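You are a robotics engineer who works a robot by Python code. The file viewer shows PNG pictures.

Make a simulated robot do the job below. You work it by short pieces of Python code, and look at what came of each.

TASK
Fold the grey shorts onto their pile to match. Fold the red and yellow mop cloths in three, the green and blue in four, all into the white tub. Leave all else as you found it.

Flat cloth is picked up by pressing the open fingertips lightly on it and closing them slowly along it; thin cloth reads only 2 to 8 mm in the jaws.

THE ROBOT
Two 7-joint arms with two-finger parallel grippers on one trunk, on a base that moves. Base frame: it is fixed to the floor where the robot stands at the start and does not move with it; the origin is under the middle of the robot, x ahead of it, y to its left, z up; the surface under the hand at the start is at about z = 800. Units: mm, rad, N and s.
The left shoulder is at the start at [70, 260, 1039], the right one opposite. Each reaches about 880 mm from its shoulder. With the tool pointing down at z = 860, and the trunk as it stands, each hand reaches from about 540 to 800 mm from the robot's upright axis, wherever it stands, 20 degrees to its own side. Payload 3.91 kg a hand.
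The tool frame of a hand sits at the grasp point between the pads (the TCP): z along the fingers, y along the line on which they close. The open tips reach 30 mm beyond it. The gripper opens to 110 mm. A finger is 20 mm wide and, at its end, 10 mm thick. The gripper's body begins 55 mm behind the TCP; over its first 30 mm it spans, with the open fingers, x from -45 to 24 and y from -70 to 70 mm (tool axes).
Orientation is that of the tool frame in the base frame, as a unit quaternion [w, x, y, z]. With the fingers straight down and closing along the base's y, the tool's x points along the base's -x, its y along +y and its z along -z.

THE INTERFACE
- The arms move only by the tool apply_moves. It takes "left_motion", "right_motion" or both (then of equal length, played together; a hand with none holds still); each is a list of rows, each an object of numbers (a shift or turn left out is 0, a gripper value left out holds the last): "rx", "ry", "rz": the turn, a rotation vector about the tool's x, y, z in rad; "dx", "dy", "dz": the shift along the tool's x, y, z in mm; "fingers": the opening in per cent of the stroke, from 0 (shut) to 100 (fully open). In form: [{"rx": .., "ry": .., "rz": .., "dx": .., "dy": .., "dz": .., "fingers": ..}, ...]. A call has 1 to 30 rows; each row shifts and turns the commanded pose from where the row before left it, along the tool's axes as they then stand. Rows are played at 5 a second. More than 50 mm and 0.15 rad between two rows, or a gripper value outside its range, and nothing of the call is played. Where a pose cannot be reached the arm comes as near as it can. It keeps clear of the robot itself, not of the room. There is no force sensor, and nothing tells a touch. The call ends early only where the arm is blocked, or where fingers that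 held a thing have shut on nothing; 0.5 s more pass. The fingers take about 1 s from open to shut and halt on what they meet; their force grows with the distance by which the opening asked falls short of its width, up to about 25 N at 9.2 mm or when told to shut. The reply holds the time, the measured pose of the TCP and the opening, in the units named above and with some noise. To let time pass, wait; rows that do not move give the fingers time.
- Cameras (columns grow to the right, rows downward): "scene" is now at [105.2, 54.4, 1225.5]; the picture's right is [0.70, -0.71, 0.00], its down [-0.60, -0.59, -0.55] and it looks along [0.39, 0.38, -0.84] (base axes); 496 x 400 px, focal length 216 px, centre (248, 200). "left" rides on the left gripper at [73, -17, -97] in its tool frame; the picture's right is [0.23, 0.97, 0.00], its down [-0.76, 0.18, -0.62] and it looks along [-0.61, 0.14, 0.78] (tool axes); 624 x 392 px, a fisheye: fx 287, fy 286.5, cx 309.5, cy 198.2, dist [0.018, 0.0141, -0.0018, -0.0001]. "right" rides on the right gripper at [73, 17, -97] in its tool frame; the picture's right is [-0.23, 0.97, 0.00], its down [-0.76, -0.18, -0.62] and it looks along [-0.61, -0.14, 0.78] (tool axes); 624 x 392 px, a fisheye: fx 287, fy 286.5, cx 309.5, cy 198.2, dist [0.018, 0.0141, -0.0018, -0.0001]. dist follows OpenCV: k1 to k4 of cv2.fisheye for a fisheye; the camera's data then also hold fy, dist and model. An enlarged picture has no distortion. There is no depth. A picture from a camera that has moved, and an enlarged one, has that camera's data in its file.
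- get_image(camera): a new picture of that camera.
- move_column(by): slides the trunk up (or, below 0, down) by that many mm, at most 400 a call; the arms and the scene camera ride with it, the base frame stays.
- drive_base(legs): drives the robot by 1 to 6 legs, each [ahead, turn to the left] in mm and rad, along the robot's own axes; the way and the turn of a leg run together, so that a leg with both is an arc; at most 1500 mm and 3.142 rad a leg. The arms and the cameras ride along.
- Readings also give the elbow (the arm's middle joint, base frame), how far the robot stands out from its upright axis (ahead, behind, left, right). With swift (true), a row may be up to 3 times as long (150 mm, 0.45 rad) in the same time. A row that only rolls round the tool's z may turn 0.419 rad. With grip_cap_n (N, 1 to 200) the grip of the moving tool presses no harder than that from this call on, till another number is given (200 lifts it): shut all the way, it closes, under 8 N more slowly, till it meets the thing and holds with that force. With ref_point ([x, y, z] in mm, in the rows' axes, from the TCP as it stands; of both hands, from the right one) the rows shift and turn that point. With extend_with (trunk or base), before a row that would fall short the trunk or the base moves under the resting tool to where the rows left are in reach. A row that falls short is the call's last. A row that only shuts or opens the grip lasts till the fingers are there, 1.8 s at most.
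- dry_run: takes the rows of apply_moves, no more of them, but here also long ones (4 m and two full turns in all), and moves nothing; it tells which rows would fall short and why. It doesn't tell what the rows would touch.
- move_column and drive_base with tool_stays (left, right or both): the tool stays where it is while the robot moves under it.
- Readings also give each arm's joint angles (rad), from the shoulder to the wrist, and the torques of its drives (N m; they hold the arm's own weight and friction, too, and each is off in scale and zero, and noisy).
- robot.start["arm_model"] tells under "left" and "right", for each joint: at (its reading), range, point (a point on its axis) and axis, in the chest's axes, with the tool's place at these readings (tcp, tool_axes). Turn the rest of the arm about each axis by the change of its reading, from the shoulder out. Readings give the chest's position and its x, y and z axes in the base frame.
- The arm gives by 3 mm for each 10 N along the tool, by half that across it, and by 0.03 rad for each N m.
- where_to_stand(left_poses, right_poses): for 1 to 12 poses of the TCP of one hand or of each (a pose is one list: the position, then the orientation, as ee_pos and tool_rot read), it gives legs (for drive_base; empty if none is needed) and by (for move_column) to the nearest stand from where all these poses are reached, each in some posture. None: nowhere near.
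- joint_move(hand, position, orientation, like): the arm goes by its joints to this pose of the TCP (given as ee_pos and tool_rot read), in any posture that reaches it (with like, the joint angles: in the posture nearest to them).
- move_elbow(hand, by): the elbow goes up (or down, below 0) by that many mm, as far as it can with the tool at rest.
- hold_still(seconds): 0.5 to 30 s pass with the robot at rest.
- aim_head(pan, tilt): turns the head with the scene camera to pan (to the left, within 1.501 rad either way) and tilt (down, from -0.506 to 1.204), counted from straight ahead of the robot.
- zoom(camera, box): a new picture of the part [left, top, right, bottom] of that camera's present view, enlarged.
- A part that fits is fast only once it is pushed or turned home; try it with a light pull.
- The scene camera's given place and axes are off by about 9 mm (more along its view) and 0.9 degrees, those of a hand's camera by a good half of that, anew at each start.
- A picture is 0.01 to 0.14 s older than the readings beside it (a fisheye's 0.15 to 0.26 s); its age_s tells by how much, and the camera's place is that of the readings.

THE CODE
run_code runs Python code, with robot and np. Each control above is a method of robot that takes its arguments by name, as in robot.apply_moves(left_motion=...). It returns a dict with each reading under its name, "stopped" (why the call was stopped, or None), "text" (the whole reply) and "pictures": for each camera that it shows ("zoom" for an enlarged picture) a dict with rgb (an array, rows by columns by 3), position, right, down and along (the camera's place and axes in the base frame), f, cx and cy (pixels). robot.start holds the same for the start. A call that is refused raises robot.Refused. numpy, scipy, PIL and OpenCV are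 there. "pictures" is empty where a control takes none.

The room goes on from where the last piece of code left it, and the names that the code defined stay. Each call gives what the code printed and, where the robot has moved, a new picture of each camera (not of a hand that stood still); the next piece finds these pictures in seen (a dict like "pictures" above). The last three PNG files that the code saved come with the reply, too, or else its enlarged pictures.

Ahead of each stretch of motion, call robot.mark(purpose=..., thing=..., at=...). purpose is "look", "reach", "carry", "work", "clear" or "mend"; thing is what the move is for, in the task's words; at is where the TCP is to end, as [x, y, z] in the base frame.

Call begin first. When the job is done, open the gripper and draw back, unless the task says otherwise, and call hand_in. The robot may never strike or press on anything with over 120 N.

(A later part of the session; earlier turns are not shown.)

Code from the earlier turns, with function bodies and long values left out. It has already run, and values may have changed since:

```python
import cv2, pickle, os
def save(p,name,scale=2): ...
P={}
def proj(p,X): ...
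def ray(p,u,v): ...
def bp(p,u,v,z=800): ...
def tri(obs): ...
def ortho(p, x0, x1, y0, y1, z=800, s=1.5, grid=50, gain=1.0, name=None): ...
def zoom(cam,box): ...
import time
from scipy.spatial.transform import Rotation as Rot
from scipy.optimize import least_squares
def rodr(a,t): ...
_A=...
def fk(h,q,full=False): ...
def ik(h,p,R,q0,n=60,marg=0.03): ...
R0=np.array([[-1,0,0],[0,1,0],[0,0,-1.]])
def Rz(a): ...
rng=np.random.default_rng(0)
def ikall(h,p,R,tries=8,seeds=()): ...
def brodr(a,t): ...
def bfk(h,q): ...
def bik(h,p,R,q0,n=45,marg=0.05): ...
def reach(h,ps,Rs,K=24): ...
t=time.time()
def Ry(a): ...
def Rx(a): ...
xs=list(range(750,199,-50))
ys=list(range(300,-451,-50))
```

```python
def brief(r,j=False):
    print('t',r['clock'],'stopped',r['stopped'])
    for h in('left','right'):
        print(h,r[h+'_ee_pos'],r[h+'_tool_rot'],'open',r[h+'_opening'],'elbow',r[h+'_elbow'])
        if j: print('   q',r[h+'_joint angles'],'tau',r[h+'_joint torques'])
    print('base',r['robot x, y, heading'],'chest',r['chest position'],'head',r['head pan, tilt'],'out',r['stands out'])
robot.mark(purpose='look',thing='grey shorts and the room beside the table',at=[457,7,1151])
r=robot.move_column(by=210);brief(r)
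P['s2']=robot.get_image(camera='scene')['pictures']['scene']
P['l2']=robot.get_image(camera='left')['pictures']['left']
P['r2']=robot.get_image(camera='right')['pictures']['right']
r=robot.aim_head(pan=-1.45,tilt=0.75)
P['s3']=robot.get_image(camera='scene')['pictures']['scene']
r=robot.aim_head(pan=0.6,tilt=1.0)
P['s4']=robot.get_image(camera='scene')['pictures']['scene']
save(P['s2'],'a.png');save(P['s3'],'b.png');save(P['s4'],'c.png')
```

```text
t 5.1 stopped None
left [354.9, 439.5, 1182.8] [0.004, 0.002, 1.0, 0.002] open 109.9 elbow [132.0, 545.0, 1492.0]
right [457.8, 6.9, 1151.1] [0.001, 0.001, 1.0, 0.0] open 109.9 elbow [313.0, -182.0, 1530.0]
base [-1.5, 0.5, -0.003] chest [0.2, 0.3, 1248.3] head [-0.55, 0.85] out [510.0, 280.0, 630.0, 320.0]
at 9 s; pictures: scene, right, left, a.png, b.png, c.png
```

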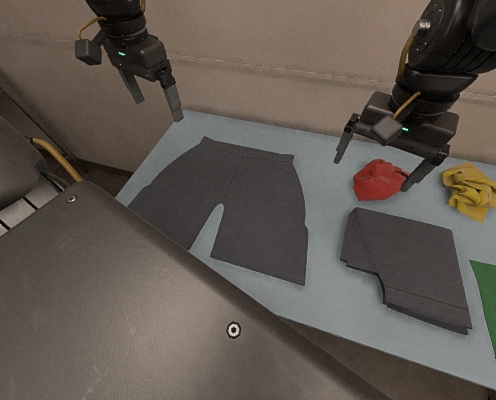

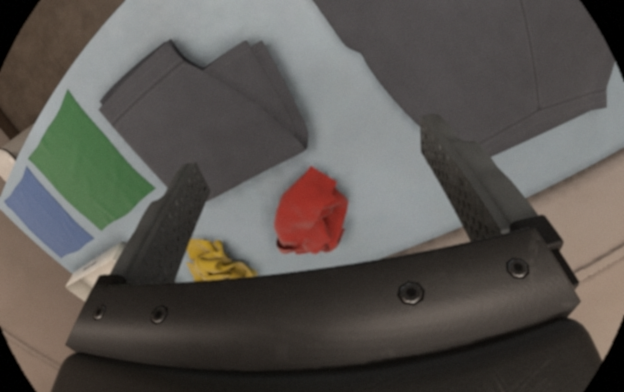

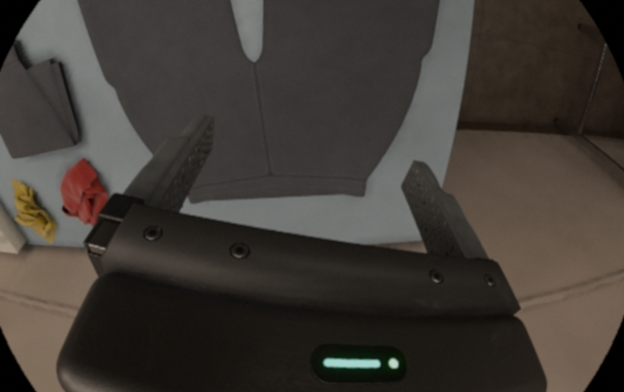

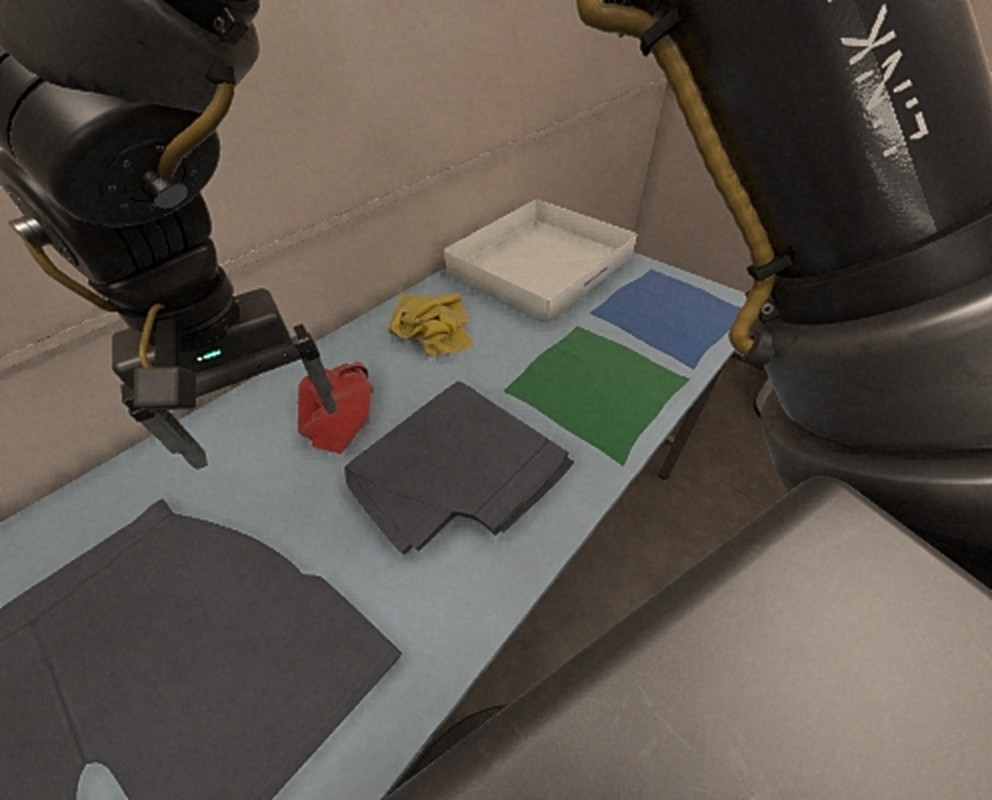

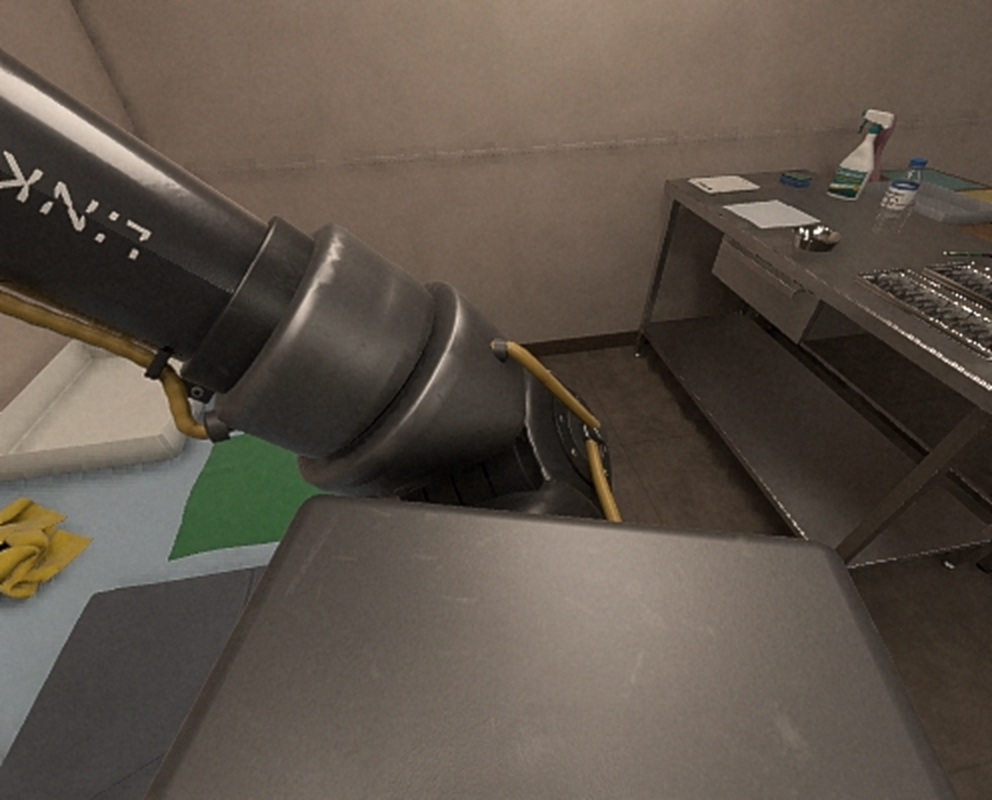

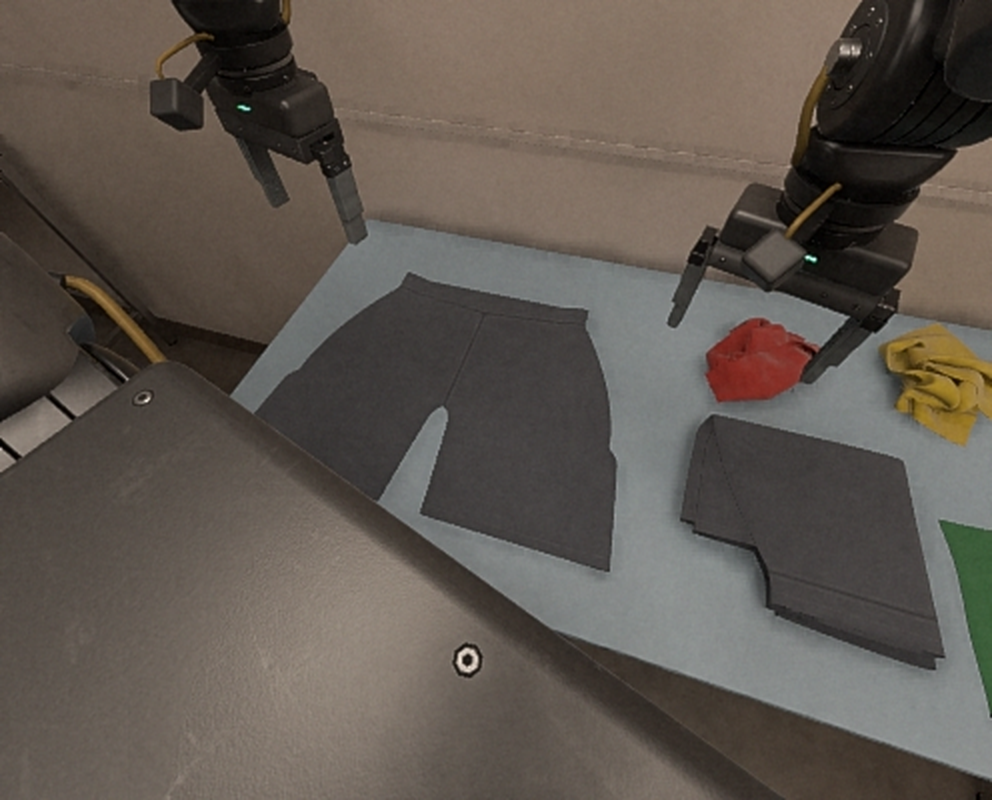

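```python
TH=0.285
def T2B(X):
    X=np.asarray(X,float);return X@Rz(TH).T
def B2T(X):
    X=np.asarray(X,float);return X@Rz(TH)
def tcam(p):
    q=dict(p)
    for k in('position','right','down','along'): q[k]=B2T(p[k])
    return q
p=tcam(P['s3'])
for n,(u,v),z in[('steel far leg foot',(637,357),0),('steel near leg foot',(835,565),0),('wall base',(520,355),0),('wall base',(630,342),0),('steel top',(668,180),900),('steel top',(990,385),900),('steel top',(668,180),850),('steel top',(990,385),850)]:
    print(n,np.round(bp(p,u/2,v/2,z)))
p=tcam(P['s2']);print('table foot',np.round(bp(p,664/2,478/2,0)))
p=tcam(P['l2']);print('left wall corner',np.round(bp(p,581,135,0)),np.round(bp(p,460,128,0)))
ims=[ortho(tcam(P[k]),150,950,-850,650,s=.8,grid=100,gain=1.3) for k in('s4','r2','l2','s2')]
save(np.concatenate(ims[:2],0),'a.png',1);save(np.concatenate(ims[2:],0),'b.png',1)
```

```text
steel far leg foot [-1047. -1855.     0.]
steel near leg foot [-1255.  -611.     0.]
wall base [ -415. -1979.     0.]
wall base [-1064. -1995.     0.]
steel top [ -983. -1885.   900.]
steel top [-1024.  -574.   900.]
steel top [-1075. -2045.   850.]
steel top [-1119.  -617.   850.]
table foot [  212. -1158.     0.]
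left wall corner [ 998. 2071.    0.] [ 997. 1084.    0.]
at 9 s; pictures: a.png, b.png
```

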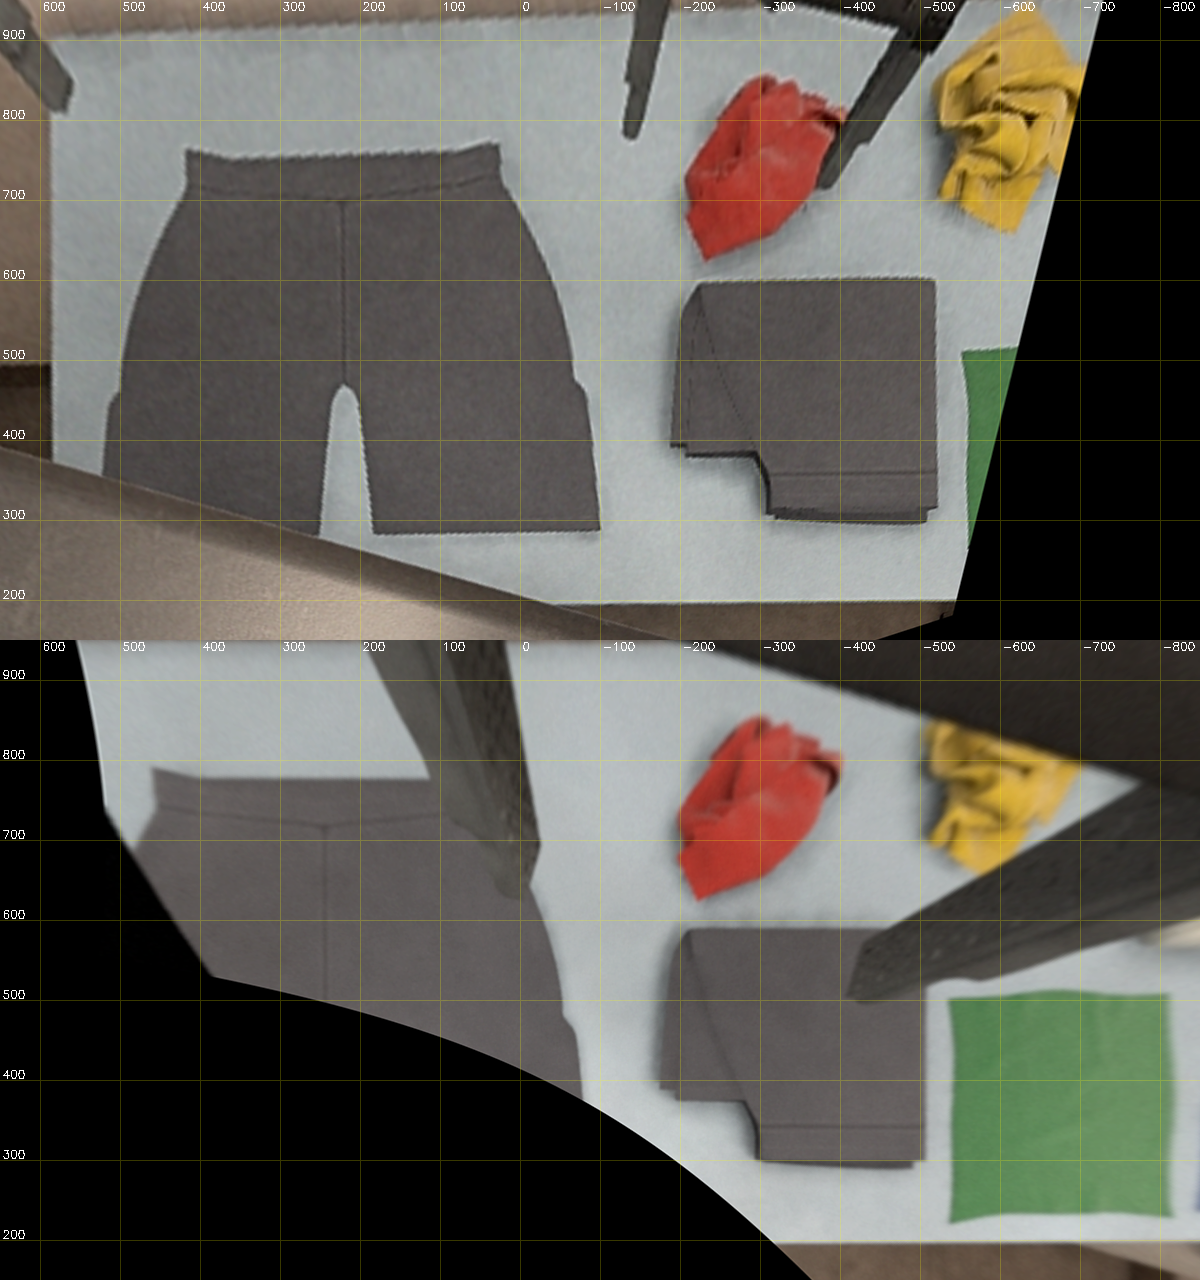

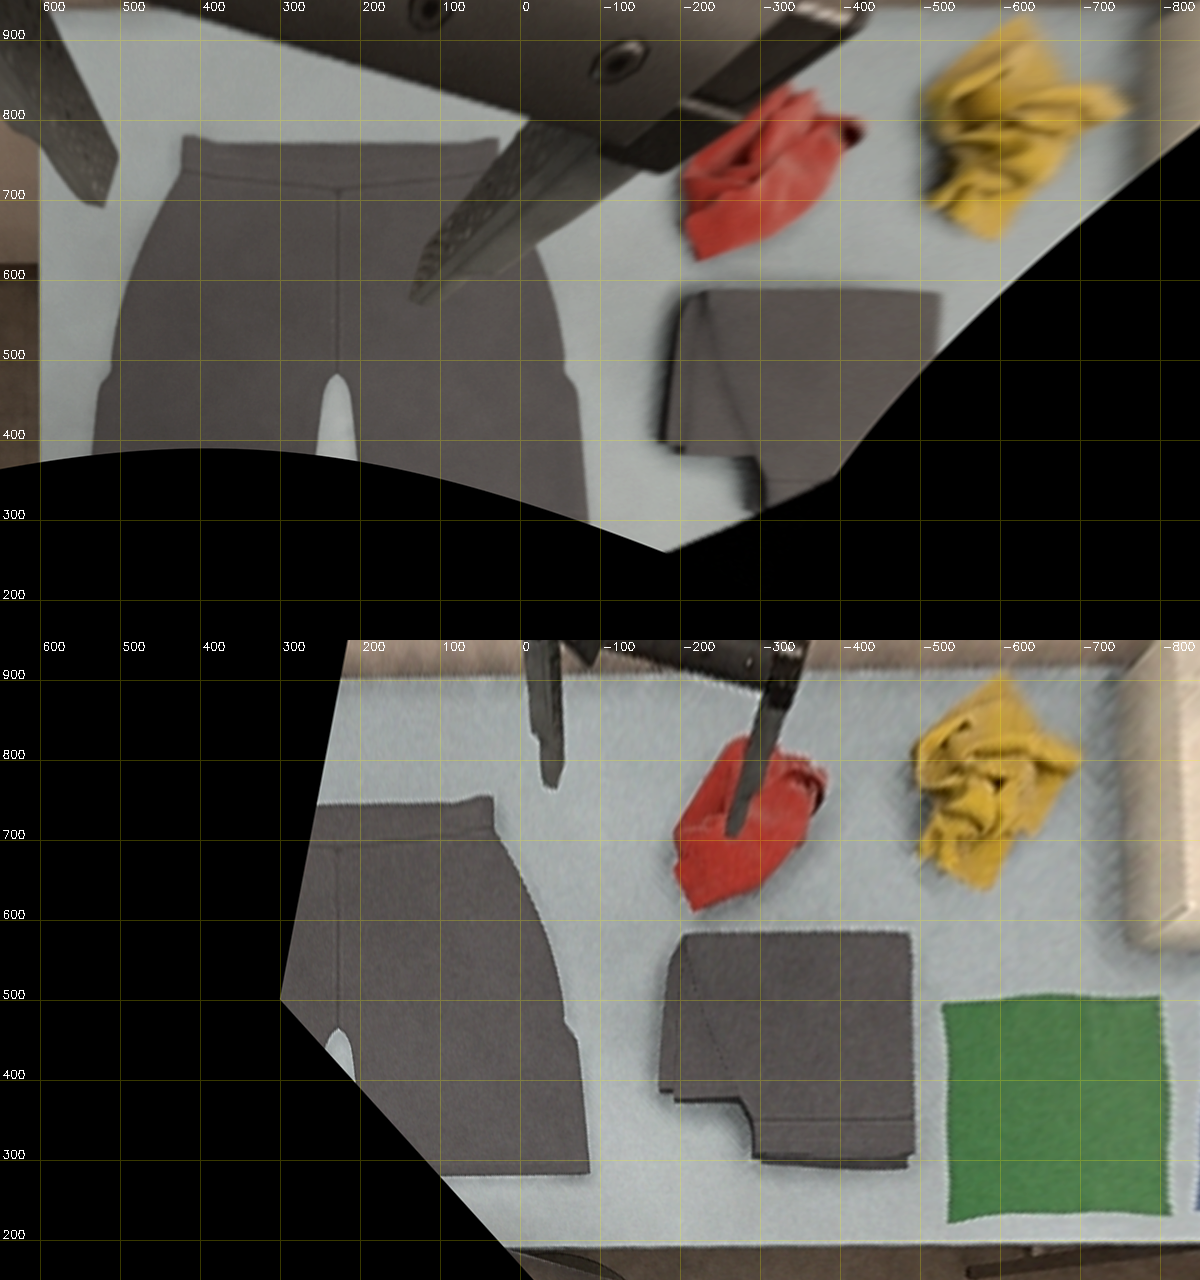

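```python
from scipy.ndimage import map_coordinates, gaussian_filter1d
CAL={'scene':np.zeros(6),'left':np.zeros(6),'right':np.zeros(6)}
def camname(k): return {'s':'scene','z':'scene','l':'left','r':'right'}[k[0]]
for k in P: P[k]['cam']=camname(k)
def cal(p,c=None):
    c=CAL[p['cam']] if c is None else c
    q=dict(p);M=np.stack([p['right'],p['down'],p['along']],1)
    U_,_,Vt=np.linalg.svd(M);M=U_@Vt
    M2=M@Rot.from_rotvec(c[3:]).as_matrix()
    q['position']=p['position']+M@c[:3];q['right'],q['down'],q['along']=M2.T
    return tcam(q)
def rays(p,uv):
    a=(uv[:,0]-p['cx'])/p['f']; b=(uv[:,1]-p['cy'])/p.get('fy',p['f'])
    if p.get('model')=='fisheye':
        td=np.hypot(a,b)+1e-9; th=td.copy(); k=p['dist']
        for _ in range(15): th=td/(1+k[0]*th**2+k[1]*th**4+k[2]*th**6+k[3]*th**8)
        d=np.c_[np.sin(th)*a/td,np.sin(th)*b/td,np.cos(th)]
    else: d=np.c_[a,b,np.ones(len(a))]
    return d@np.stack([p['right'],p['down'],p['along']])
def bps(p,uv,z):
    d=rays(p,np.atleast_2d(np.array(uv,float)));return p['position']+d*((z-p['position'][2])/d[:,2])[:,None]
P['z7']=zoom('scene',[110,120,330,297]);P['z7']['cam']='scene'
zz=zoom('left',[100,0,500,251]);print({a:b for a,b in zz.items() if a!='rgb'},zz['rgb'].shape)
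# outlines: (a,b) segments, cloth on the left of a->b seen from above ... normal points to the table
segs=[((770,90),(770,380)),((690,432),(600,485)),((600,485),(510,505)),((440,522),(310,535)),((283,510),(283,275)),((300,252),(430,243)),((430,207),(300,192)),((285,170),(285,-70)),((310,-88),(440,-75)),((510,-55),(600,-32)),((600,-32),(690,15)),((730,31),(765,31)),((765,421),(730,421)),
((505,-780),(500,-560)),((480,-535),(250,-538)),((228,-560),(232,-780)),((250,-812),(490,-803)),
((250,-845),(490,-852)),((510,-880),(500,-1110))]
S=[];cents=[(520,222)]*13+[(370,-670)]*4+[(370,-990)]*2
for i,(a,b) in enumerate(segs):
    a=np.array(a,float);b=np.array(b,float);L=np.linalg.norm(b-a);d=(b-a)/L;n=np.array([d[1],-d[0]])
    c=np.array(cents[i]) if i not in(5,6) else np.array([360,400 if i==5 else 50])
    if n@((a+b)/2-c)<0:n=-n
    for t in np.arange(0,L+1,15):S.append((a+t*d,n))
for V in range(-1100,560,40): S.append((np.array([197,V]),np.array([1.,0])))
for U in range(250,900,40): S.append((np.array([U,593]),np.array([0,-1.])))
SP=np.array([s[0] for s in S]);SN=np.array([s[1] for s in S])
def measure(k,z,off,rad=24):
    p=cal(P[k]);ts=np.arange(-rad-10,rad+10.1,.5);im=P[k]['rgb'].astype(float);H,W=im.shape[:2];out=[]
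    for i in range(len(S)):
        X=np.c_[SP[i]+np.outer(ts+off[i],SN[i]),np.full(len(ts),z)];uv=proj(p,X)
        if uv.min()<2 or uv[:,0].max()>W-3 or uv[:,1].max()>H-3: continue
        col=np.stack([map_coordinates(im[...,c],[uv[:,1],uv[:,0]],order=1) for c in range(3)],1)
        mmpx=np.linalg.norm(X[-1]-X[0])/np.linalg.norm(uv[-1]-uv[0])
        g=gaussian_filter1d(col[:,0],max(2,mmpx*1.2),order=1);j=20+np.argmax(g[20:-20])
        ci=col[j-20:j-12].mean(0);co=col[j+12:j+20].mean(0)
        if not(co[2]>co[0]+1 and co[0]>ci[0]+20 and co[0]>85): continue
        out.append((i,uv[j,0],uv[j,1],mmpx))
    return np.array(out)
views=['s0','s1','s2','s4','z7','z1','z6','l0','l2','r0','r2']
off=np.zeros(len(S));ZT=800.
def fit(M,extra=None):
    global ZT
    ks=[k for k in M if len(M[k])]
    def res(x,ret=False):
        ii=[];tt=[];ww=[]
        for k in ks:
            m=M[k];ci=['scene','left','right'].index(P[k]['cam']);p=cal(P[k],x[6*ci:6*ci+6]*[1,1,1,1e-3,1e-3,1e-3])
            X=bps(p,m[:,1:3],x[18]);i=m[:,0].astype(int)
            tt.append(((X[:,:2]-SP[i])*SN[i]).sum(1)+x[19+ci]*m[:,3]);ii.append(i);ww.append(1/np.hypot(.6,.35*m[:,3]))
        ii=np.concatenate(ii);tt=np.concatenate(tt);ww=np.concatenate(ww)
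        w2=ww**2
        for _ in range(3):
            mean=np.bincount(ii,tt*w2,len(S))/(np.bincount(ii,w2,len(S))+1e-9)
            w2=ww**2/(1+((tt-mean[ii])*ww/2)**2)
        r=(tt-mean[ii])*ww
        if ret:return mean,r
        r=np.sign(r)*np.sqrt(4*np.log1p(r**2/4))*.5
        pr=np.r_[x[:6]/[6,6,9,10,10,10],x[6:12]/[3,3,4,6,6,6],x[12:18]/[3,3,4,6,6,6],(x[18]-800)/10,x[19:]/.3]
        return np.r_[r,pr,extra(x) if extra else []]
    x0=np.r_[np.concatenate([CAL[c]*[1,1,1,1e3,1e3,1e3] for c in('scene','left','right')]),ZT,0,0,0]
    s=least_squares(res,x0,diff_step=None);x=s.x
    sd=np.sqrt(np.diag(np.linalg.inv(s.jac.T@s.jac)))
    for ci,c in enumerate(('scene','left','right')):CAL[c]=x[6*ci:6*ci+6]*[1,1,1,1e-3,1e-3,1e-3]
    ZT=x[18];mean,r=res(x,True)
    print(np.round(x,1),'\nsd',np.round(sd,1),'med',np.median(abs(r)),len(r))
    return mean
for rad in(24,10,6):
    M={k:measure(k,ZT,off,rad) for k in views};off=fit(M)
print({k:len(M[k]) for k in M})
```

```text
{'position': array([ 282.2,  422.3, 1280.3]), 'right': array([-0.2246,  0.9744,  0.0012]), 'down': array([0.7569, 0.1737, 0.63  ]), 'along': array([ 0.6138,  0.1423, -0.7765]), 'f': 309.6, 'cx': 333.3, 'cy': 435.1, 'age_s': 0.181} (624, 624, 3)
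[ 7.900e+00 -3.100e+00  2.500e+00  1.180e+01 -1.580e+01  1.270e+01
 -2.500e+00  2.700e+00 -7.500e+00  3.000e+00  7.400e+00 -3.600e+00
  1.300e+00  5.000e-01  1.060e+01 -5.100e+00 -2.500e+00 -8.600e+00
  8.015e+02 -1.000e-01  3.000e-01  0.000e+00] 
sd [0.7 1.7 1.9 1.  2.  2.5 1.8 2.4 2.6 3.6 3.5 3.8 1.4 1.7 2.1 2.2 2.4 2.6
 2.3 0.1 0.2 0.1] med 0.49628773005207333 1068
[ 7.900e+00 -3.500e+00  2.200e+00  1.140e+01 -1.560e+01  1.320e+01
 -1.500e+00  2.300e+00 -7.800e+00  2.700e+00  6.000e+00 -4.900e+00
  2.000e+00  6.000e-01  1.090e+01 -5.200e+00 -3.800e+00 -8.200e+00
  8.016e+02 -1.000e-01  3.000e-01  0.000e+00] 
sd [0.7 1.6 1.9 1.  2.  2.6 1.9 2.4 2.6 3.5 3.6 3.8 1.4 1.7 2.  2.1 2.3 2.5
 2.3 0.1 0.2 0.1] med 0.4549964350273619 1077
[ 7.900e+00 -3.200e+00  2.200e+00  1.170e+01 -1.580e+01  1.320e+01
 -1.400e+00  2.400e+00 -7.800e+00  3.200e+00  6.100e+00 -4.900e+00
  2.000e+00  5.000e-01  1.080e+01 -5.200e+00 -3.500e+00 -8.300e+00
  8.016e+02 -1.000e-01  3.000e-01 -0.000e+00] 
sd [0.7 1.6 1.9 1.  2.  2.6 1.9 2.4 2.6 3.5 3.5 3.8 1.4 1.7 2.  2.1 2.3 2.5
 2.3 0.1 0.2 0.1] med 0.4545637185929458 1083
{'s0': 121, 's1': 147, 's2': 165, 's4': 139, 'z7': 114, 'z1': 33, 'z6': 105, 'l0': 22, 'l2': 30, 'r0': 61, 'r2': 146}
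at 9 s; pictures: 020_zoom.png, 021_zoom.png
```

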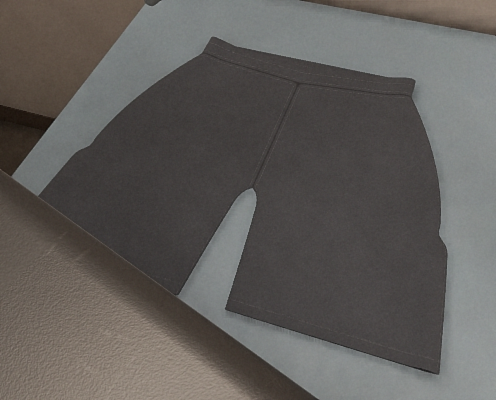

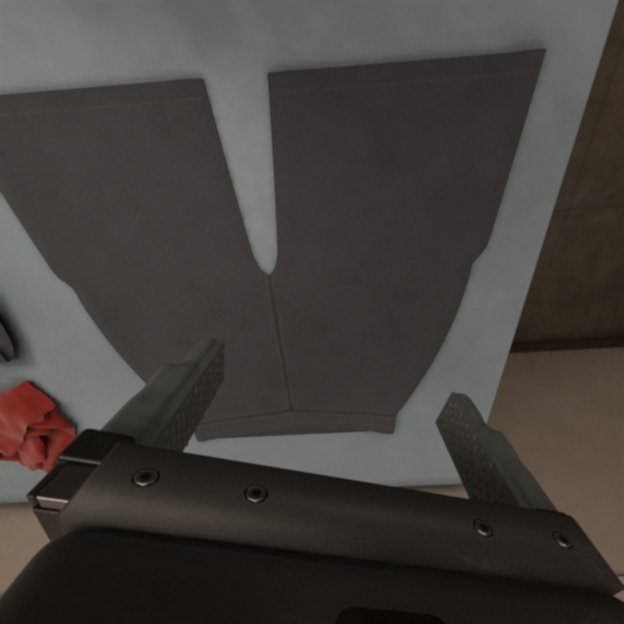

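```python
zz['cam']='left';P['lz2']=zz
def q2R(q): return Rot.from_quat([q[1],q[2],q[3],q[0]]).as_matrix()
def R2q(R):
    q=Rot.from_matrix(R).as_quat();return [q[3],q[0],q[1],q[2]]
def pose(r,h): return B2T(r[h+'_ee_pos']),Rz(-TH)@q2R(r[h+'_tool_rot'])
def drawfing(p,r,hs,sc=2,gain=1.8):
    im=np.clip(p['rgb']*gain,0,255).astype(np.uint8);im=cv2.resize(im,None,fx=sc,fy=sc,interpolation=cv2.INTER_CUBIC)
    for h in hs:
        t,R=pose(r,h);o=r[h+'_opening']/2
        for sg in(1,-1):
            c=np.array([[-10,sg*o,30],[10,sg*o,30],[10,sg*(o+10),30],[-10,sg*(o+10),30]])@R.T+t
            uv=(proj(cal(p),c)+.5)*sc-.5
            cv2.polylines(im,[np.round(uv).astype(np.int32)],True,(255,0,0),1)
    return im
zr=zoom('right',[100,0,500,251]);zr['cam']='right';P['rz2']=zr
a=drawfing(zz,r,['left'])[600:1000];b=drawfing(zr,r,['right'])[600:1000]
save(np.concatenate([a,b],0),'a.png',1)
z1=zoom('scene',[100,50,200,130]);z1['cam']='scene';z2=zoom('scene',[320,110,440,207]);z2['cam']='scene'
save(np.concatenate([drawfing(z1,r,['left'],1.5),drawfing(z2,r,['right'],1.5)],1),'b.png',1)
a=ortho(cal(P['z7']),230,830,-150,600,z=ZT,s=1,gain=1.3);b=ortho(cal(zz),230,830,-150,600,z=ZT,s=1,gain=1.3)
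save(np.concatenate([a,b],1),'c.png',1)
```

```text
at 9 s; pictures: a.png, b.png, c.png
```

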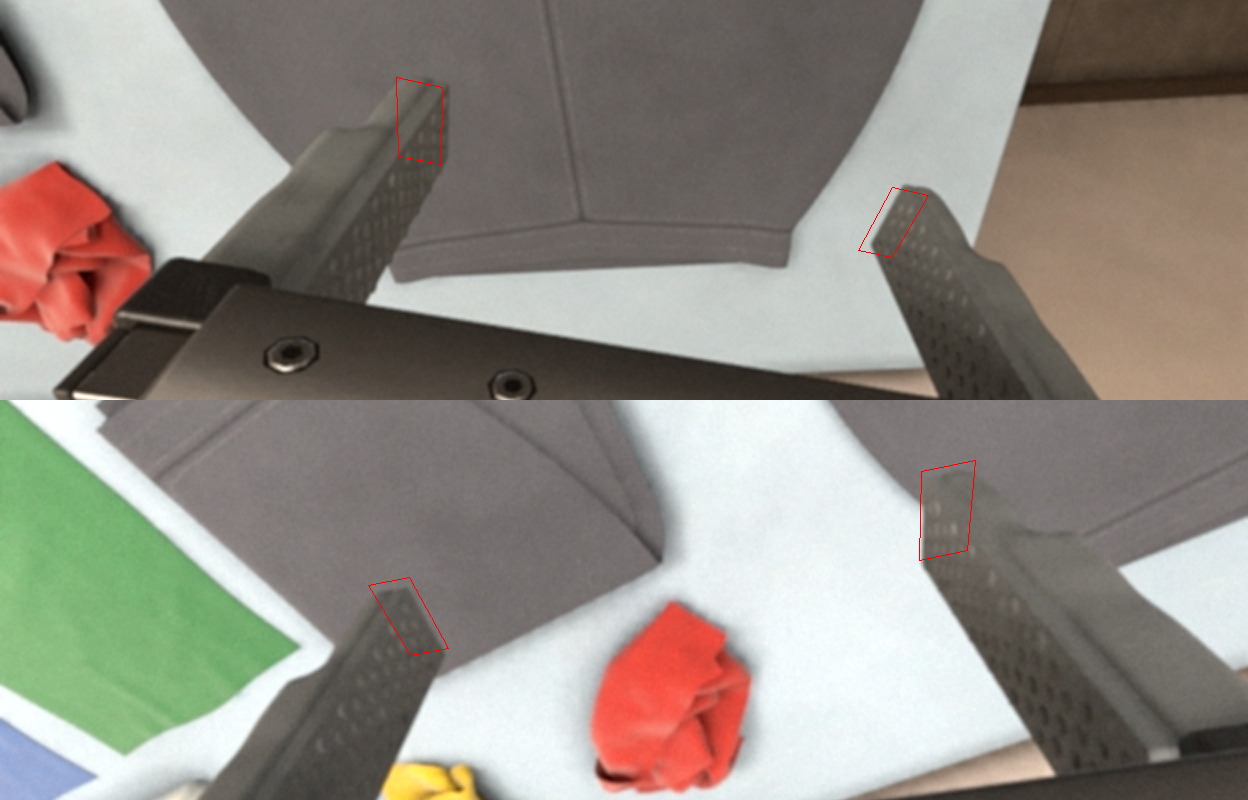

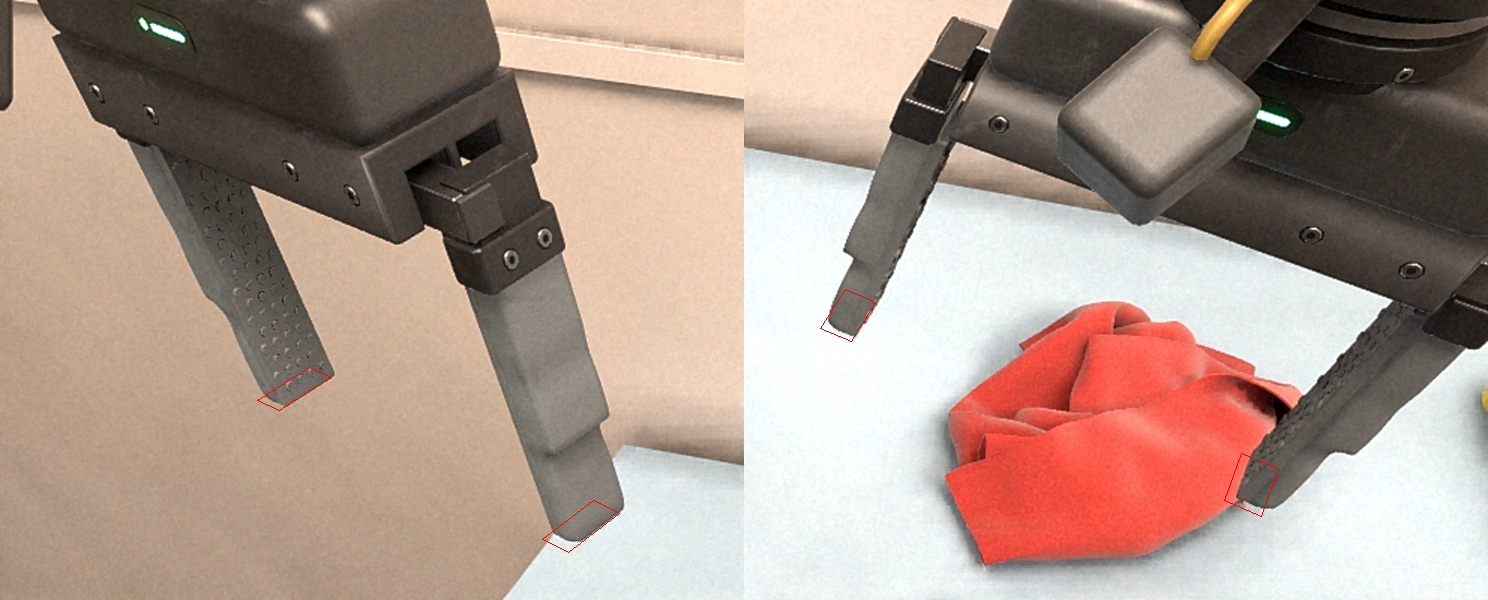

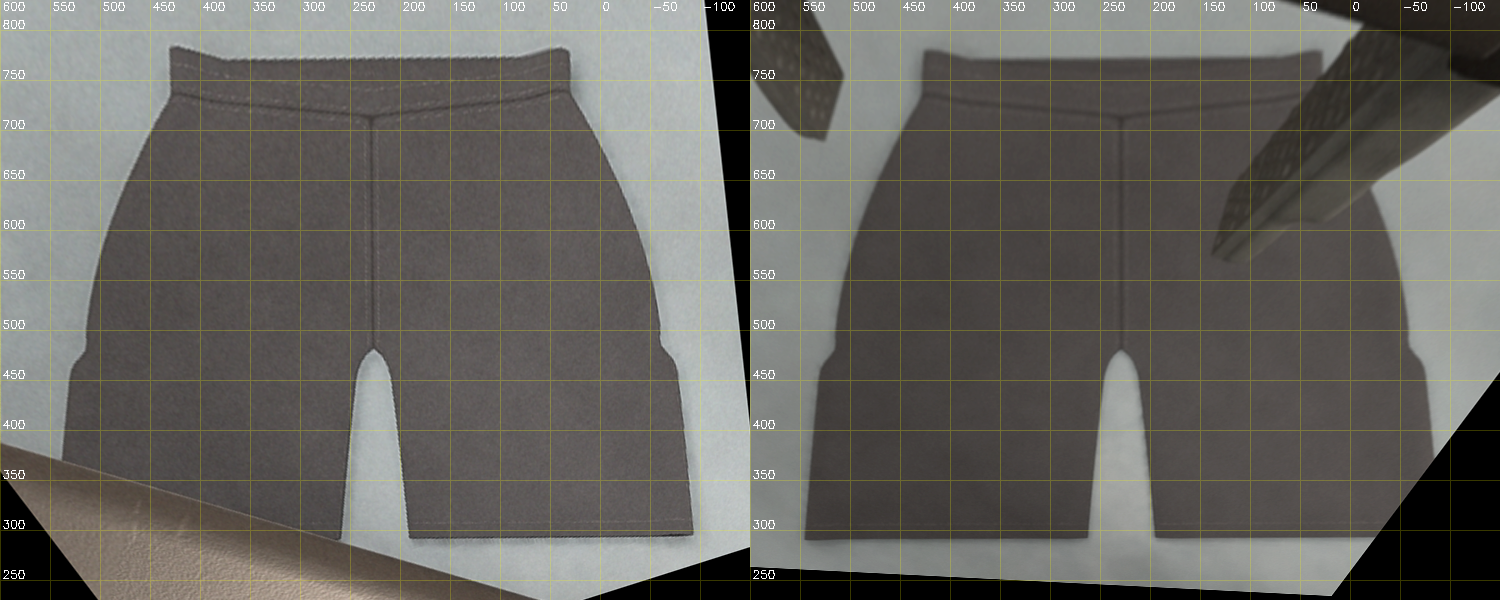

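```python
def snap(cam,box=None,key=None):
    p=zoom(cam,box) if box is not None else robot.get_image(camera=cam)['pictures'][cam]
    p['cam']=cam
    if key:P[key]=p
    return p
zp=snap('scene',[330,195,490,345],'zp')
ims=[ortho(cal(p),270,640,-530,-140,z=825,s=1.7,gain=1.7) for p in(zp,P['z1'],zr,P['r0'])]
save(np.concatenate([np.concatenate(ims[:2],1),np.concatenate(ims[2:],1)],0),'a.png',1)
```

```text
at 9 s; pictures: a.png
```

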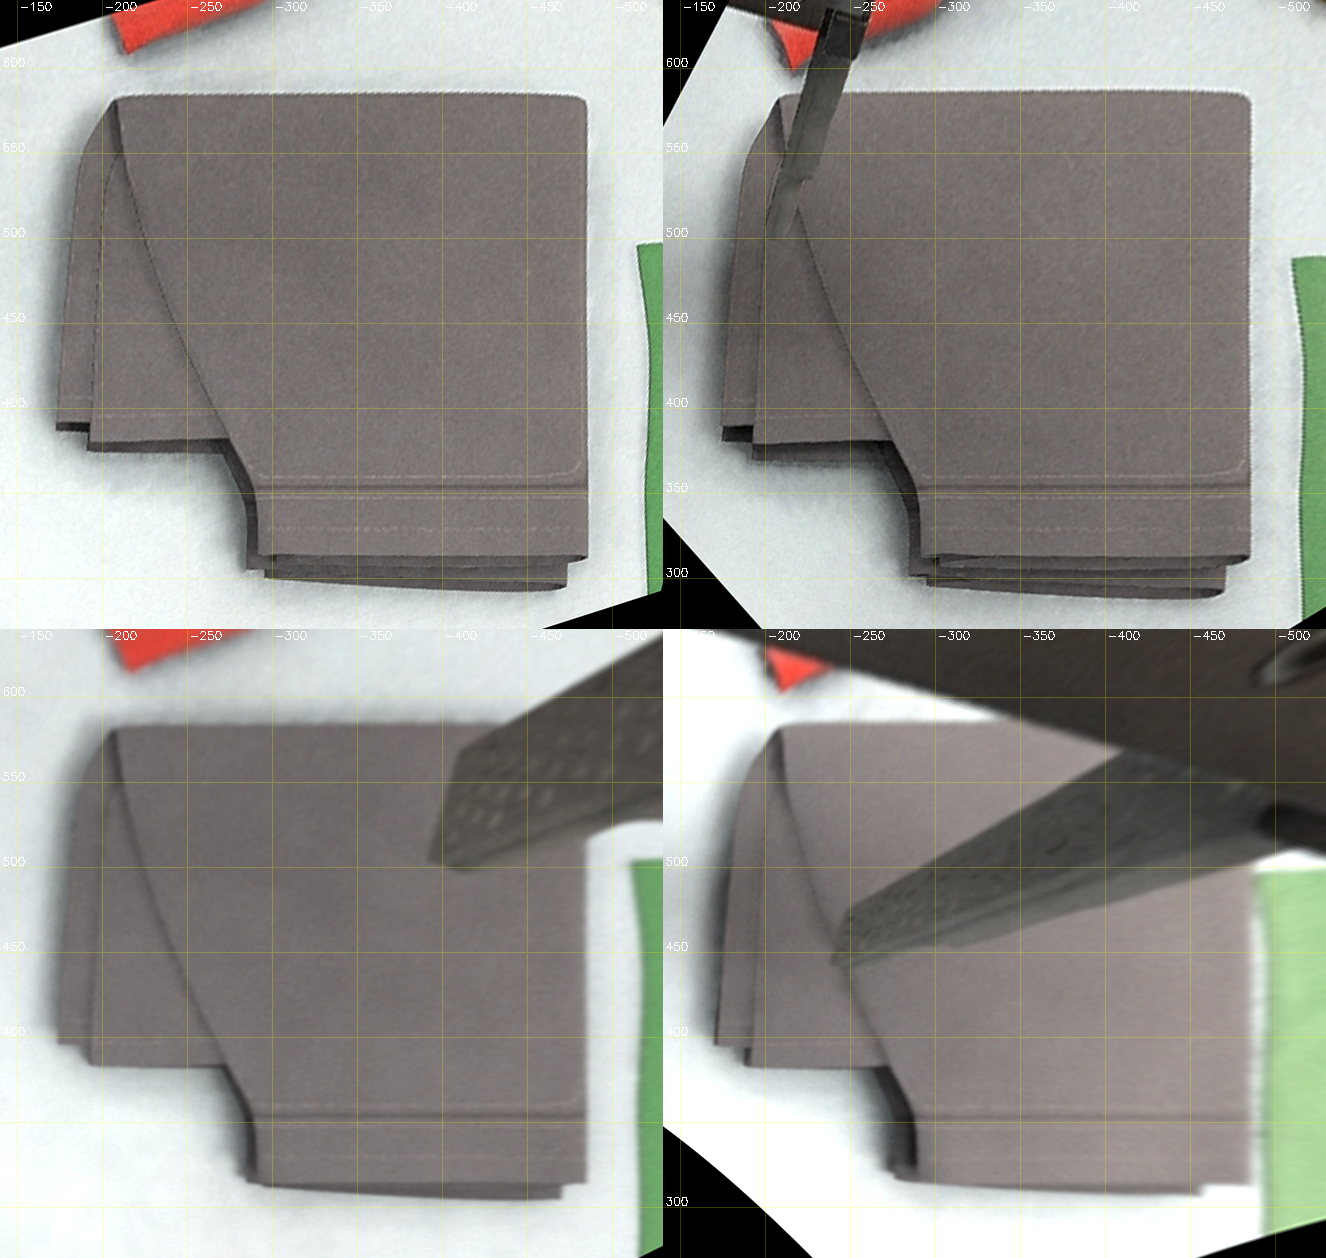

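```python
a=snap('scene',[265,245,325,293]);b=snap('scene',[235,135,305,191]);c=snap('scene',[190,195,265,270])
for p,n in zip((a,b,c),'abc'): save(np.clip(p['rgb']*1.7,0,255).astype(np.uint8),n+'.png',2)
```

```text
at 9 s; pictures: a.png, b.png, c.png
```

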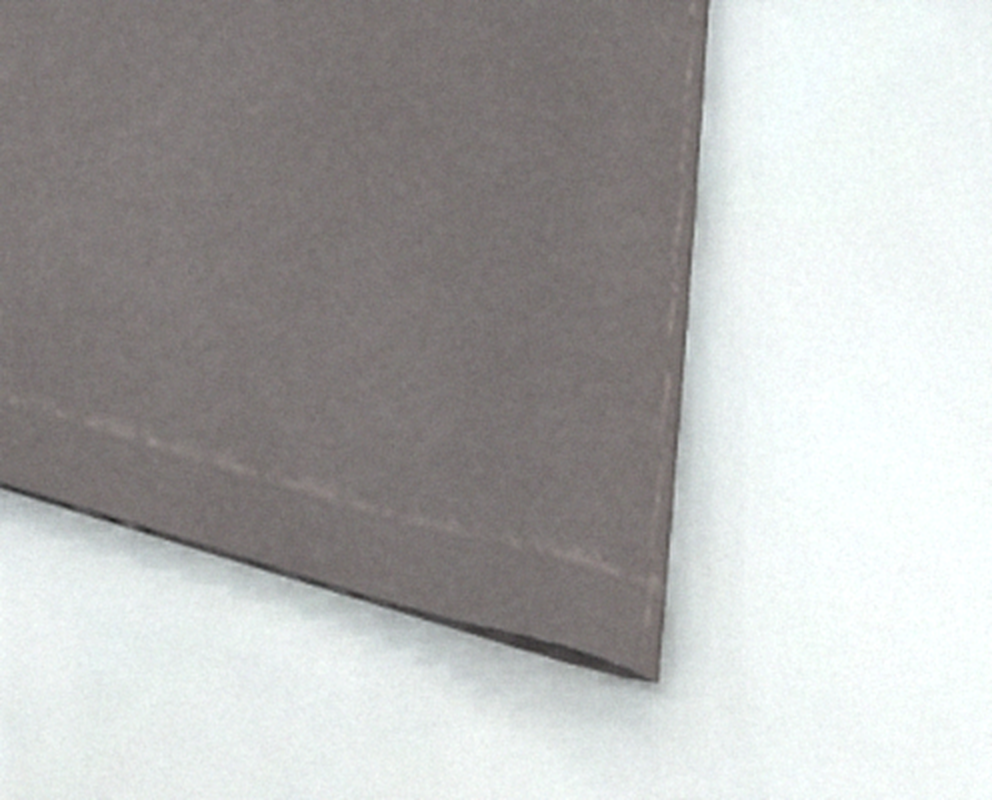

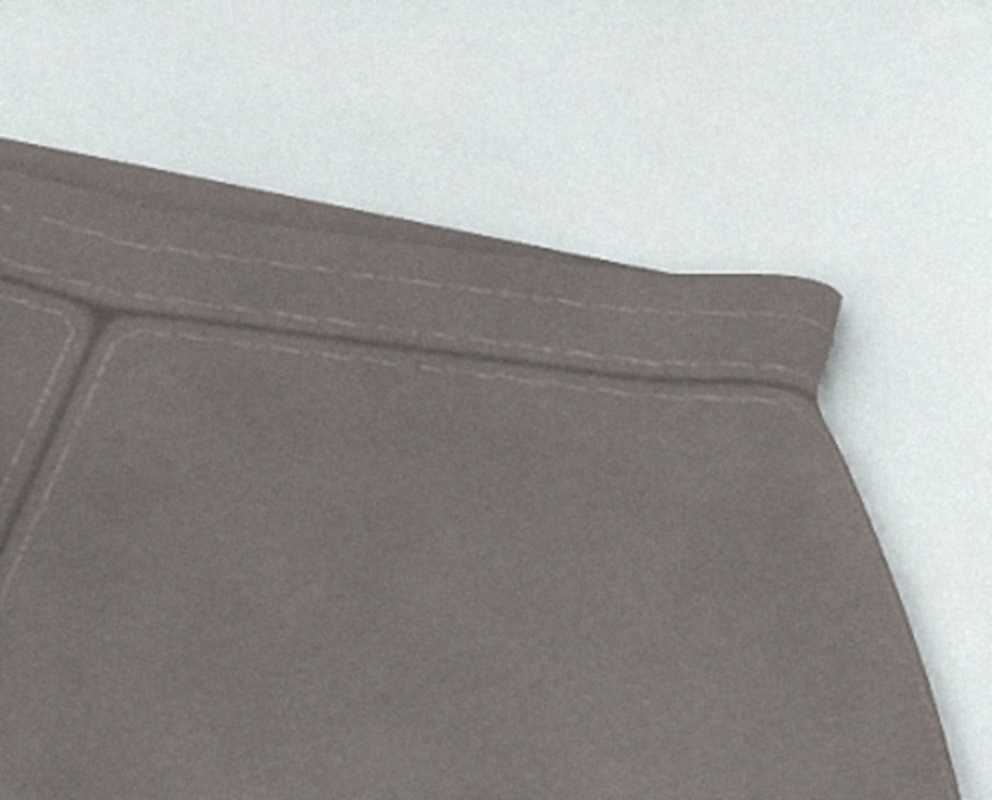

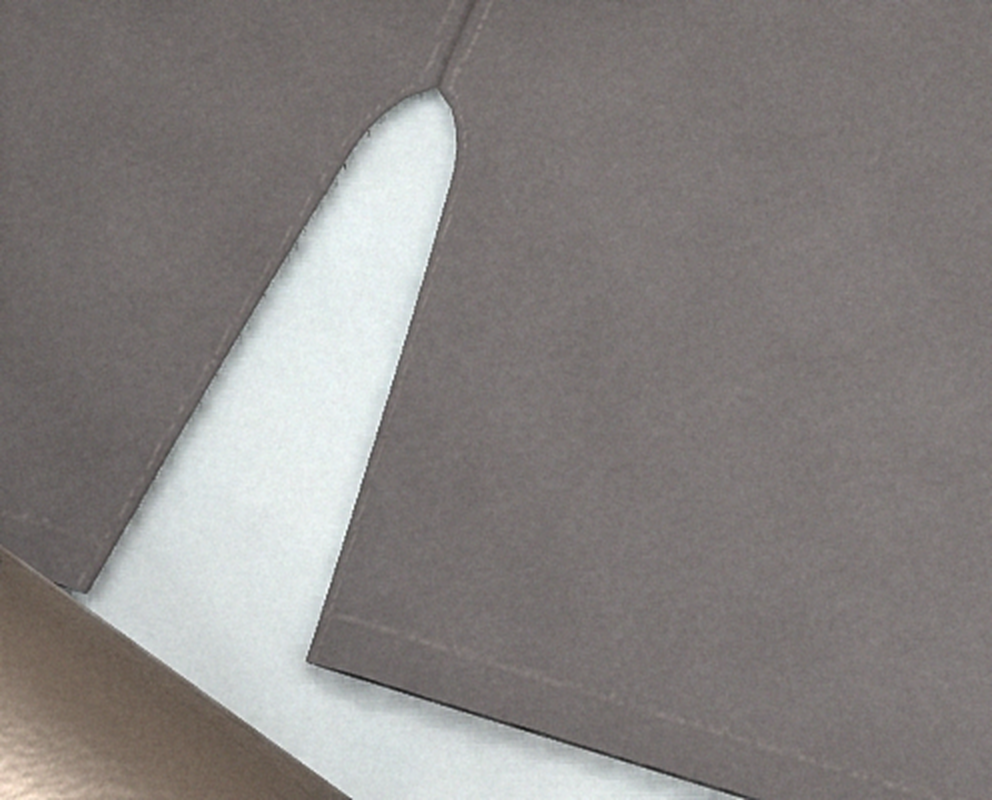

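```python
D=np.pi/180
def ori(yaw=0,lean=0,roll=0):
    # table frame. lean>0: fingers point along the hand's forward; roll>0: fingers point to the hand's left
    return Rz(yaw*D)@Rx(roll*D)@Ry(-lean*D)@R0
def tochest(st,p,R):
    U0,V0,h,zc=st;M=Rz(-h*D);return M@(np.array(p,float)-[U0,V0,zc]),M@R
def margin(h,q):
    rg=_A[h]['rg'];m=np.minimum(q-rg[:,0],rg[:,1]-q);m[...,3]=np.minimum(rg[3,1]-q[...,3],q[...,3]-.3);return m.min(-1)
def best(h,sts,p,R,K=16):
    pr=[tochest(s,p,R) for s in sts]
    ps=np.array([a for a,b in pr]);Rs=np.array([b for a,b in pr]);N=len(ps)
    lo=np.array([-.3,-.3,-1.5,.5,-1,-1.5,-1.5]);hi=np.array([1.4,1.2,1.5,2.2,1,0,1.5])
    q0=lo+rng.random((N*K,7))*(hi-lo)
    q,ok=bik(h,np.repeat(ps,K,0),np.repeat(Rs,K,0),q0,n=30,marg=.02)
    m=np.where(ok&(abs(q[:,2])<2.0),margin(h,q),-1).reshape(N,K);j=m.argmax(1)
    return m.max(1),q.reshape(N,K,7)[np.arange(N),j]
def table(name,items,V0s,hs,zc,U0=0):
    print(name,'zc',zc,'h:',hs)
    sts=[(U0,V,h,zc) for V in V0s for h in hs]
    ms=[np.max([best(h,sts,p,R)[0] for R in Rs],0).reshape(len(V0s),len(hs)) for h,p,Rs in items]
    for i,V in enumerate(V0s):
        print('%5d'%V,'  '.join('/'.join(('%2d'%(m[i,j]*100) if m[i,j]>0 else '..') for m in ms) for j in range(len(hs))))
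for zc in(1230,1290):
    table('A1 end (left waist/right hem)',[('left',(755,410,845),[ori(0,35,-10),ori(-15,35,-10)]),('right',(312,522,845),[ori(45,25,-10),ori(60,35,-10),ori(30,10,-10)])],[280,330,380,430,480],[-30,-20,-10,0,10],zc)
    table('A1 start',[('left',(755,50,832),[ori(0,15)]),('right',(312,-72,832),[ori(0,10),ori(-30,10)])],[280,330,380,430,480],[-75,-65,-55,-45,-35],zc)
```

```text
A1 end (left waist/right hem) zc 1230 h: [-30, -20, -10, 0, 10]
  280 65/..  61/..  65/ 4  56/14  23/26
  330 65/..  69/ 6  69/15  48/27   8/36
  380 68/ 8  67/16  66/26  38/38  ../38
  430 69/13  67/24  62/36  24/39  ../29
  480 74/19  68/25  43/37   2/27  ../17
A1 start zc 1230 h: [-75, -65, -55, -45, -35]
  280 20/..  25/13  35/17  46/13  28/28
  330 24/..  31/15  47/33  43/18  ../21
  380 30/..  46/19  50/26  ../39  ../23
  430 42/..  49/18   5/39  ../13  ../ 9
  480 48/..  15/12  ../23  ../18  ../10
A1 end (left waist/right hem) zc 1290 h: [-30, -20, -10, 0, 10]
  280 83/..  83/..  75/ 7  44/18  ../29
  330 82/ 3  85/11  66/20  37/29  ../42
  380 78/13  83/22  59/33  24/44  ../55
  430 83/23  79/33  46/44  ../53  ../45
  480 86/31  68/44  33/52  ../43  ../30
A1 start zc 1290 h: [-75, -65, -55, -45, -35]
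  280 39/..  43/14  56/20  49/31  ../26
  330 44/..  48/17  57/38  12/24  ../19
  380 55/..  58/17  28/22  ../27  ../21
  430 58/..  34/14  ../38  ../31  ../25
  480 35/..  ../11  ../40  ../34  ../28
at 9 s; pictures: none, as the robot has not moved
```

```python
def bpose(p,R): return [float(x) for x in np.r_[T2B(p),R2q(Rz(TH)@R)]]
for U in(800,850,900,950):
    w=robot.where_to_stand(left_poses=[bpose((U,420,832),ori())],right_poses=[bpose((U,240,832),ori())])
    print(U,w['text'] if isinstance(w,dict) else w)
w=robot.dry_run(right_motion=[{'dz':350},{'dx':100},{'dx':100},{'dx':50},{'dx':50},{'dx':50}])
print(w.keys());print(w['text'])
```

```text
800 legs: [[0.0, 0.983], [270.4, 0.0], [0.0, -0.459]]
by: -200.0
850 legs: [[0.0, 0.983], [270.4, 0.0], [0.0, -0.459]]
by: -200.0
900 legs: None
by: None
950 legs: None
by: None
dict_keys(['stopped', 'text', 'right hand would fall short', 'pictures'])
right hand would fall short: row 5, 6 (row 5: the arm would meet the robot's body; short by 16.0 mm and 0.0 rad; the last pose is in reach with the trunk moved by 50.0 mm; with extend_with the robot looks for a place from which the rows are in reach)
at 9 s; pictures: scene
```

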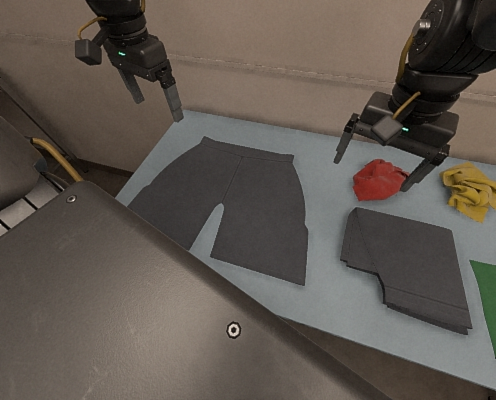

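```python
ST=r
def delta(p0,Ra,p1,Rb):
    d=Ra.T@(np.array(p1,float)-p0);w=Rot.from_matrix(Ra.T@Rb).as_rotvec()
    return dict(dx=float(d[0]),dy=float(d[1]),dz=float(d[2]),rx=float(w[0]),ry=float(w[1]),rz=float(w[2]))
def dry_base(h,ps):
    p0=np.array(ST[h+'_ee_pos']);Ra=q2R(ST[h+'_tool_rot']);rows=[]
    for p,R in ps: rows.append(delta(p0,Ra,p,R));p0=np.array(p,float);Ra=R
    return robot.dry_run(**{h+'_motion':rows})['text']
for z in(780,700):
  for y in(0,-100):
    R=Ry(.6)@R0
    print(z,y,dry_base('right',[((400,y,z+60),R0),((250,y,z),R)]+[((x,y,z),R) for x in(200,150,120,90,60,30,0)]))
```

```text
780 0 every row is in reach
780 -100 every row is in reach
700 0 every row is in reach
700 -100 right hand would fall short: row 2 (row 2: joint 3, 7 at its end (1 is at the shoulder); short by 50.0 mm and 0.192 rad; another posture of the arm reaches the last pose; with extend_with the robot looks for a place from which the rows are in reach)
at 9 s; pictures: scene
```

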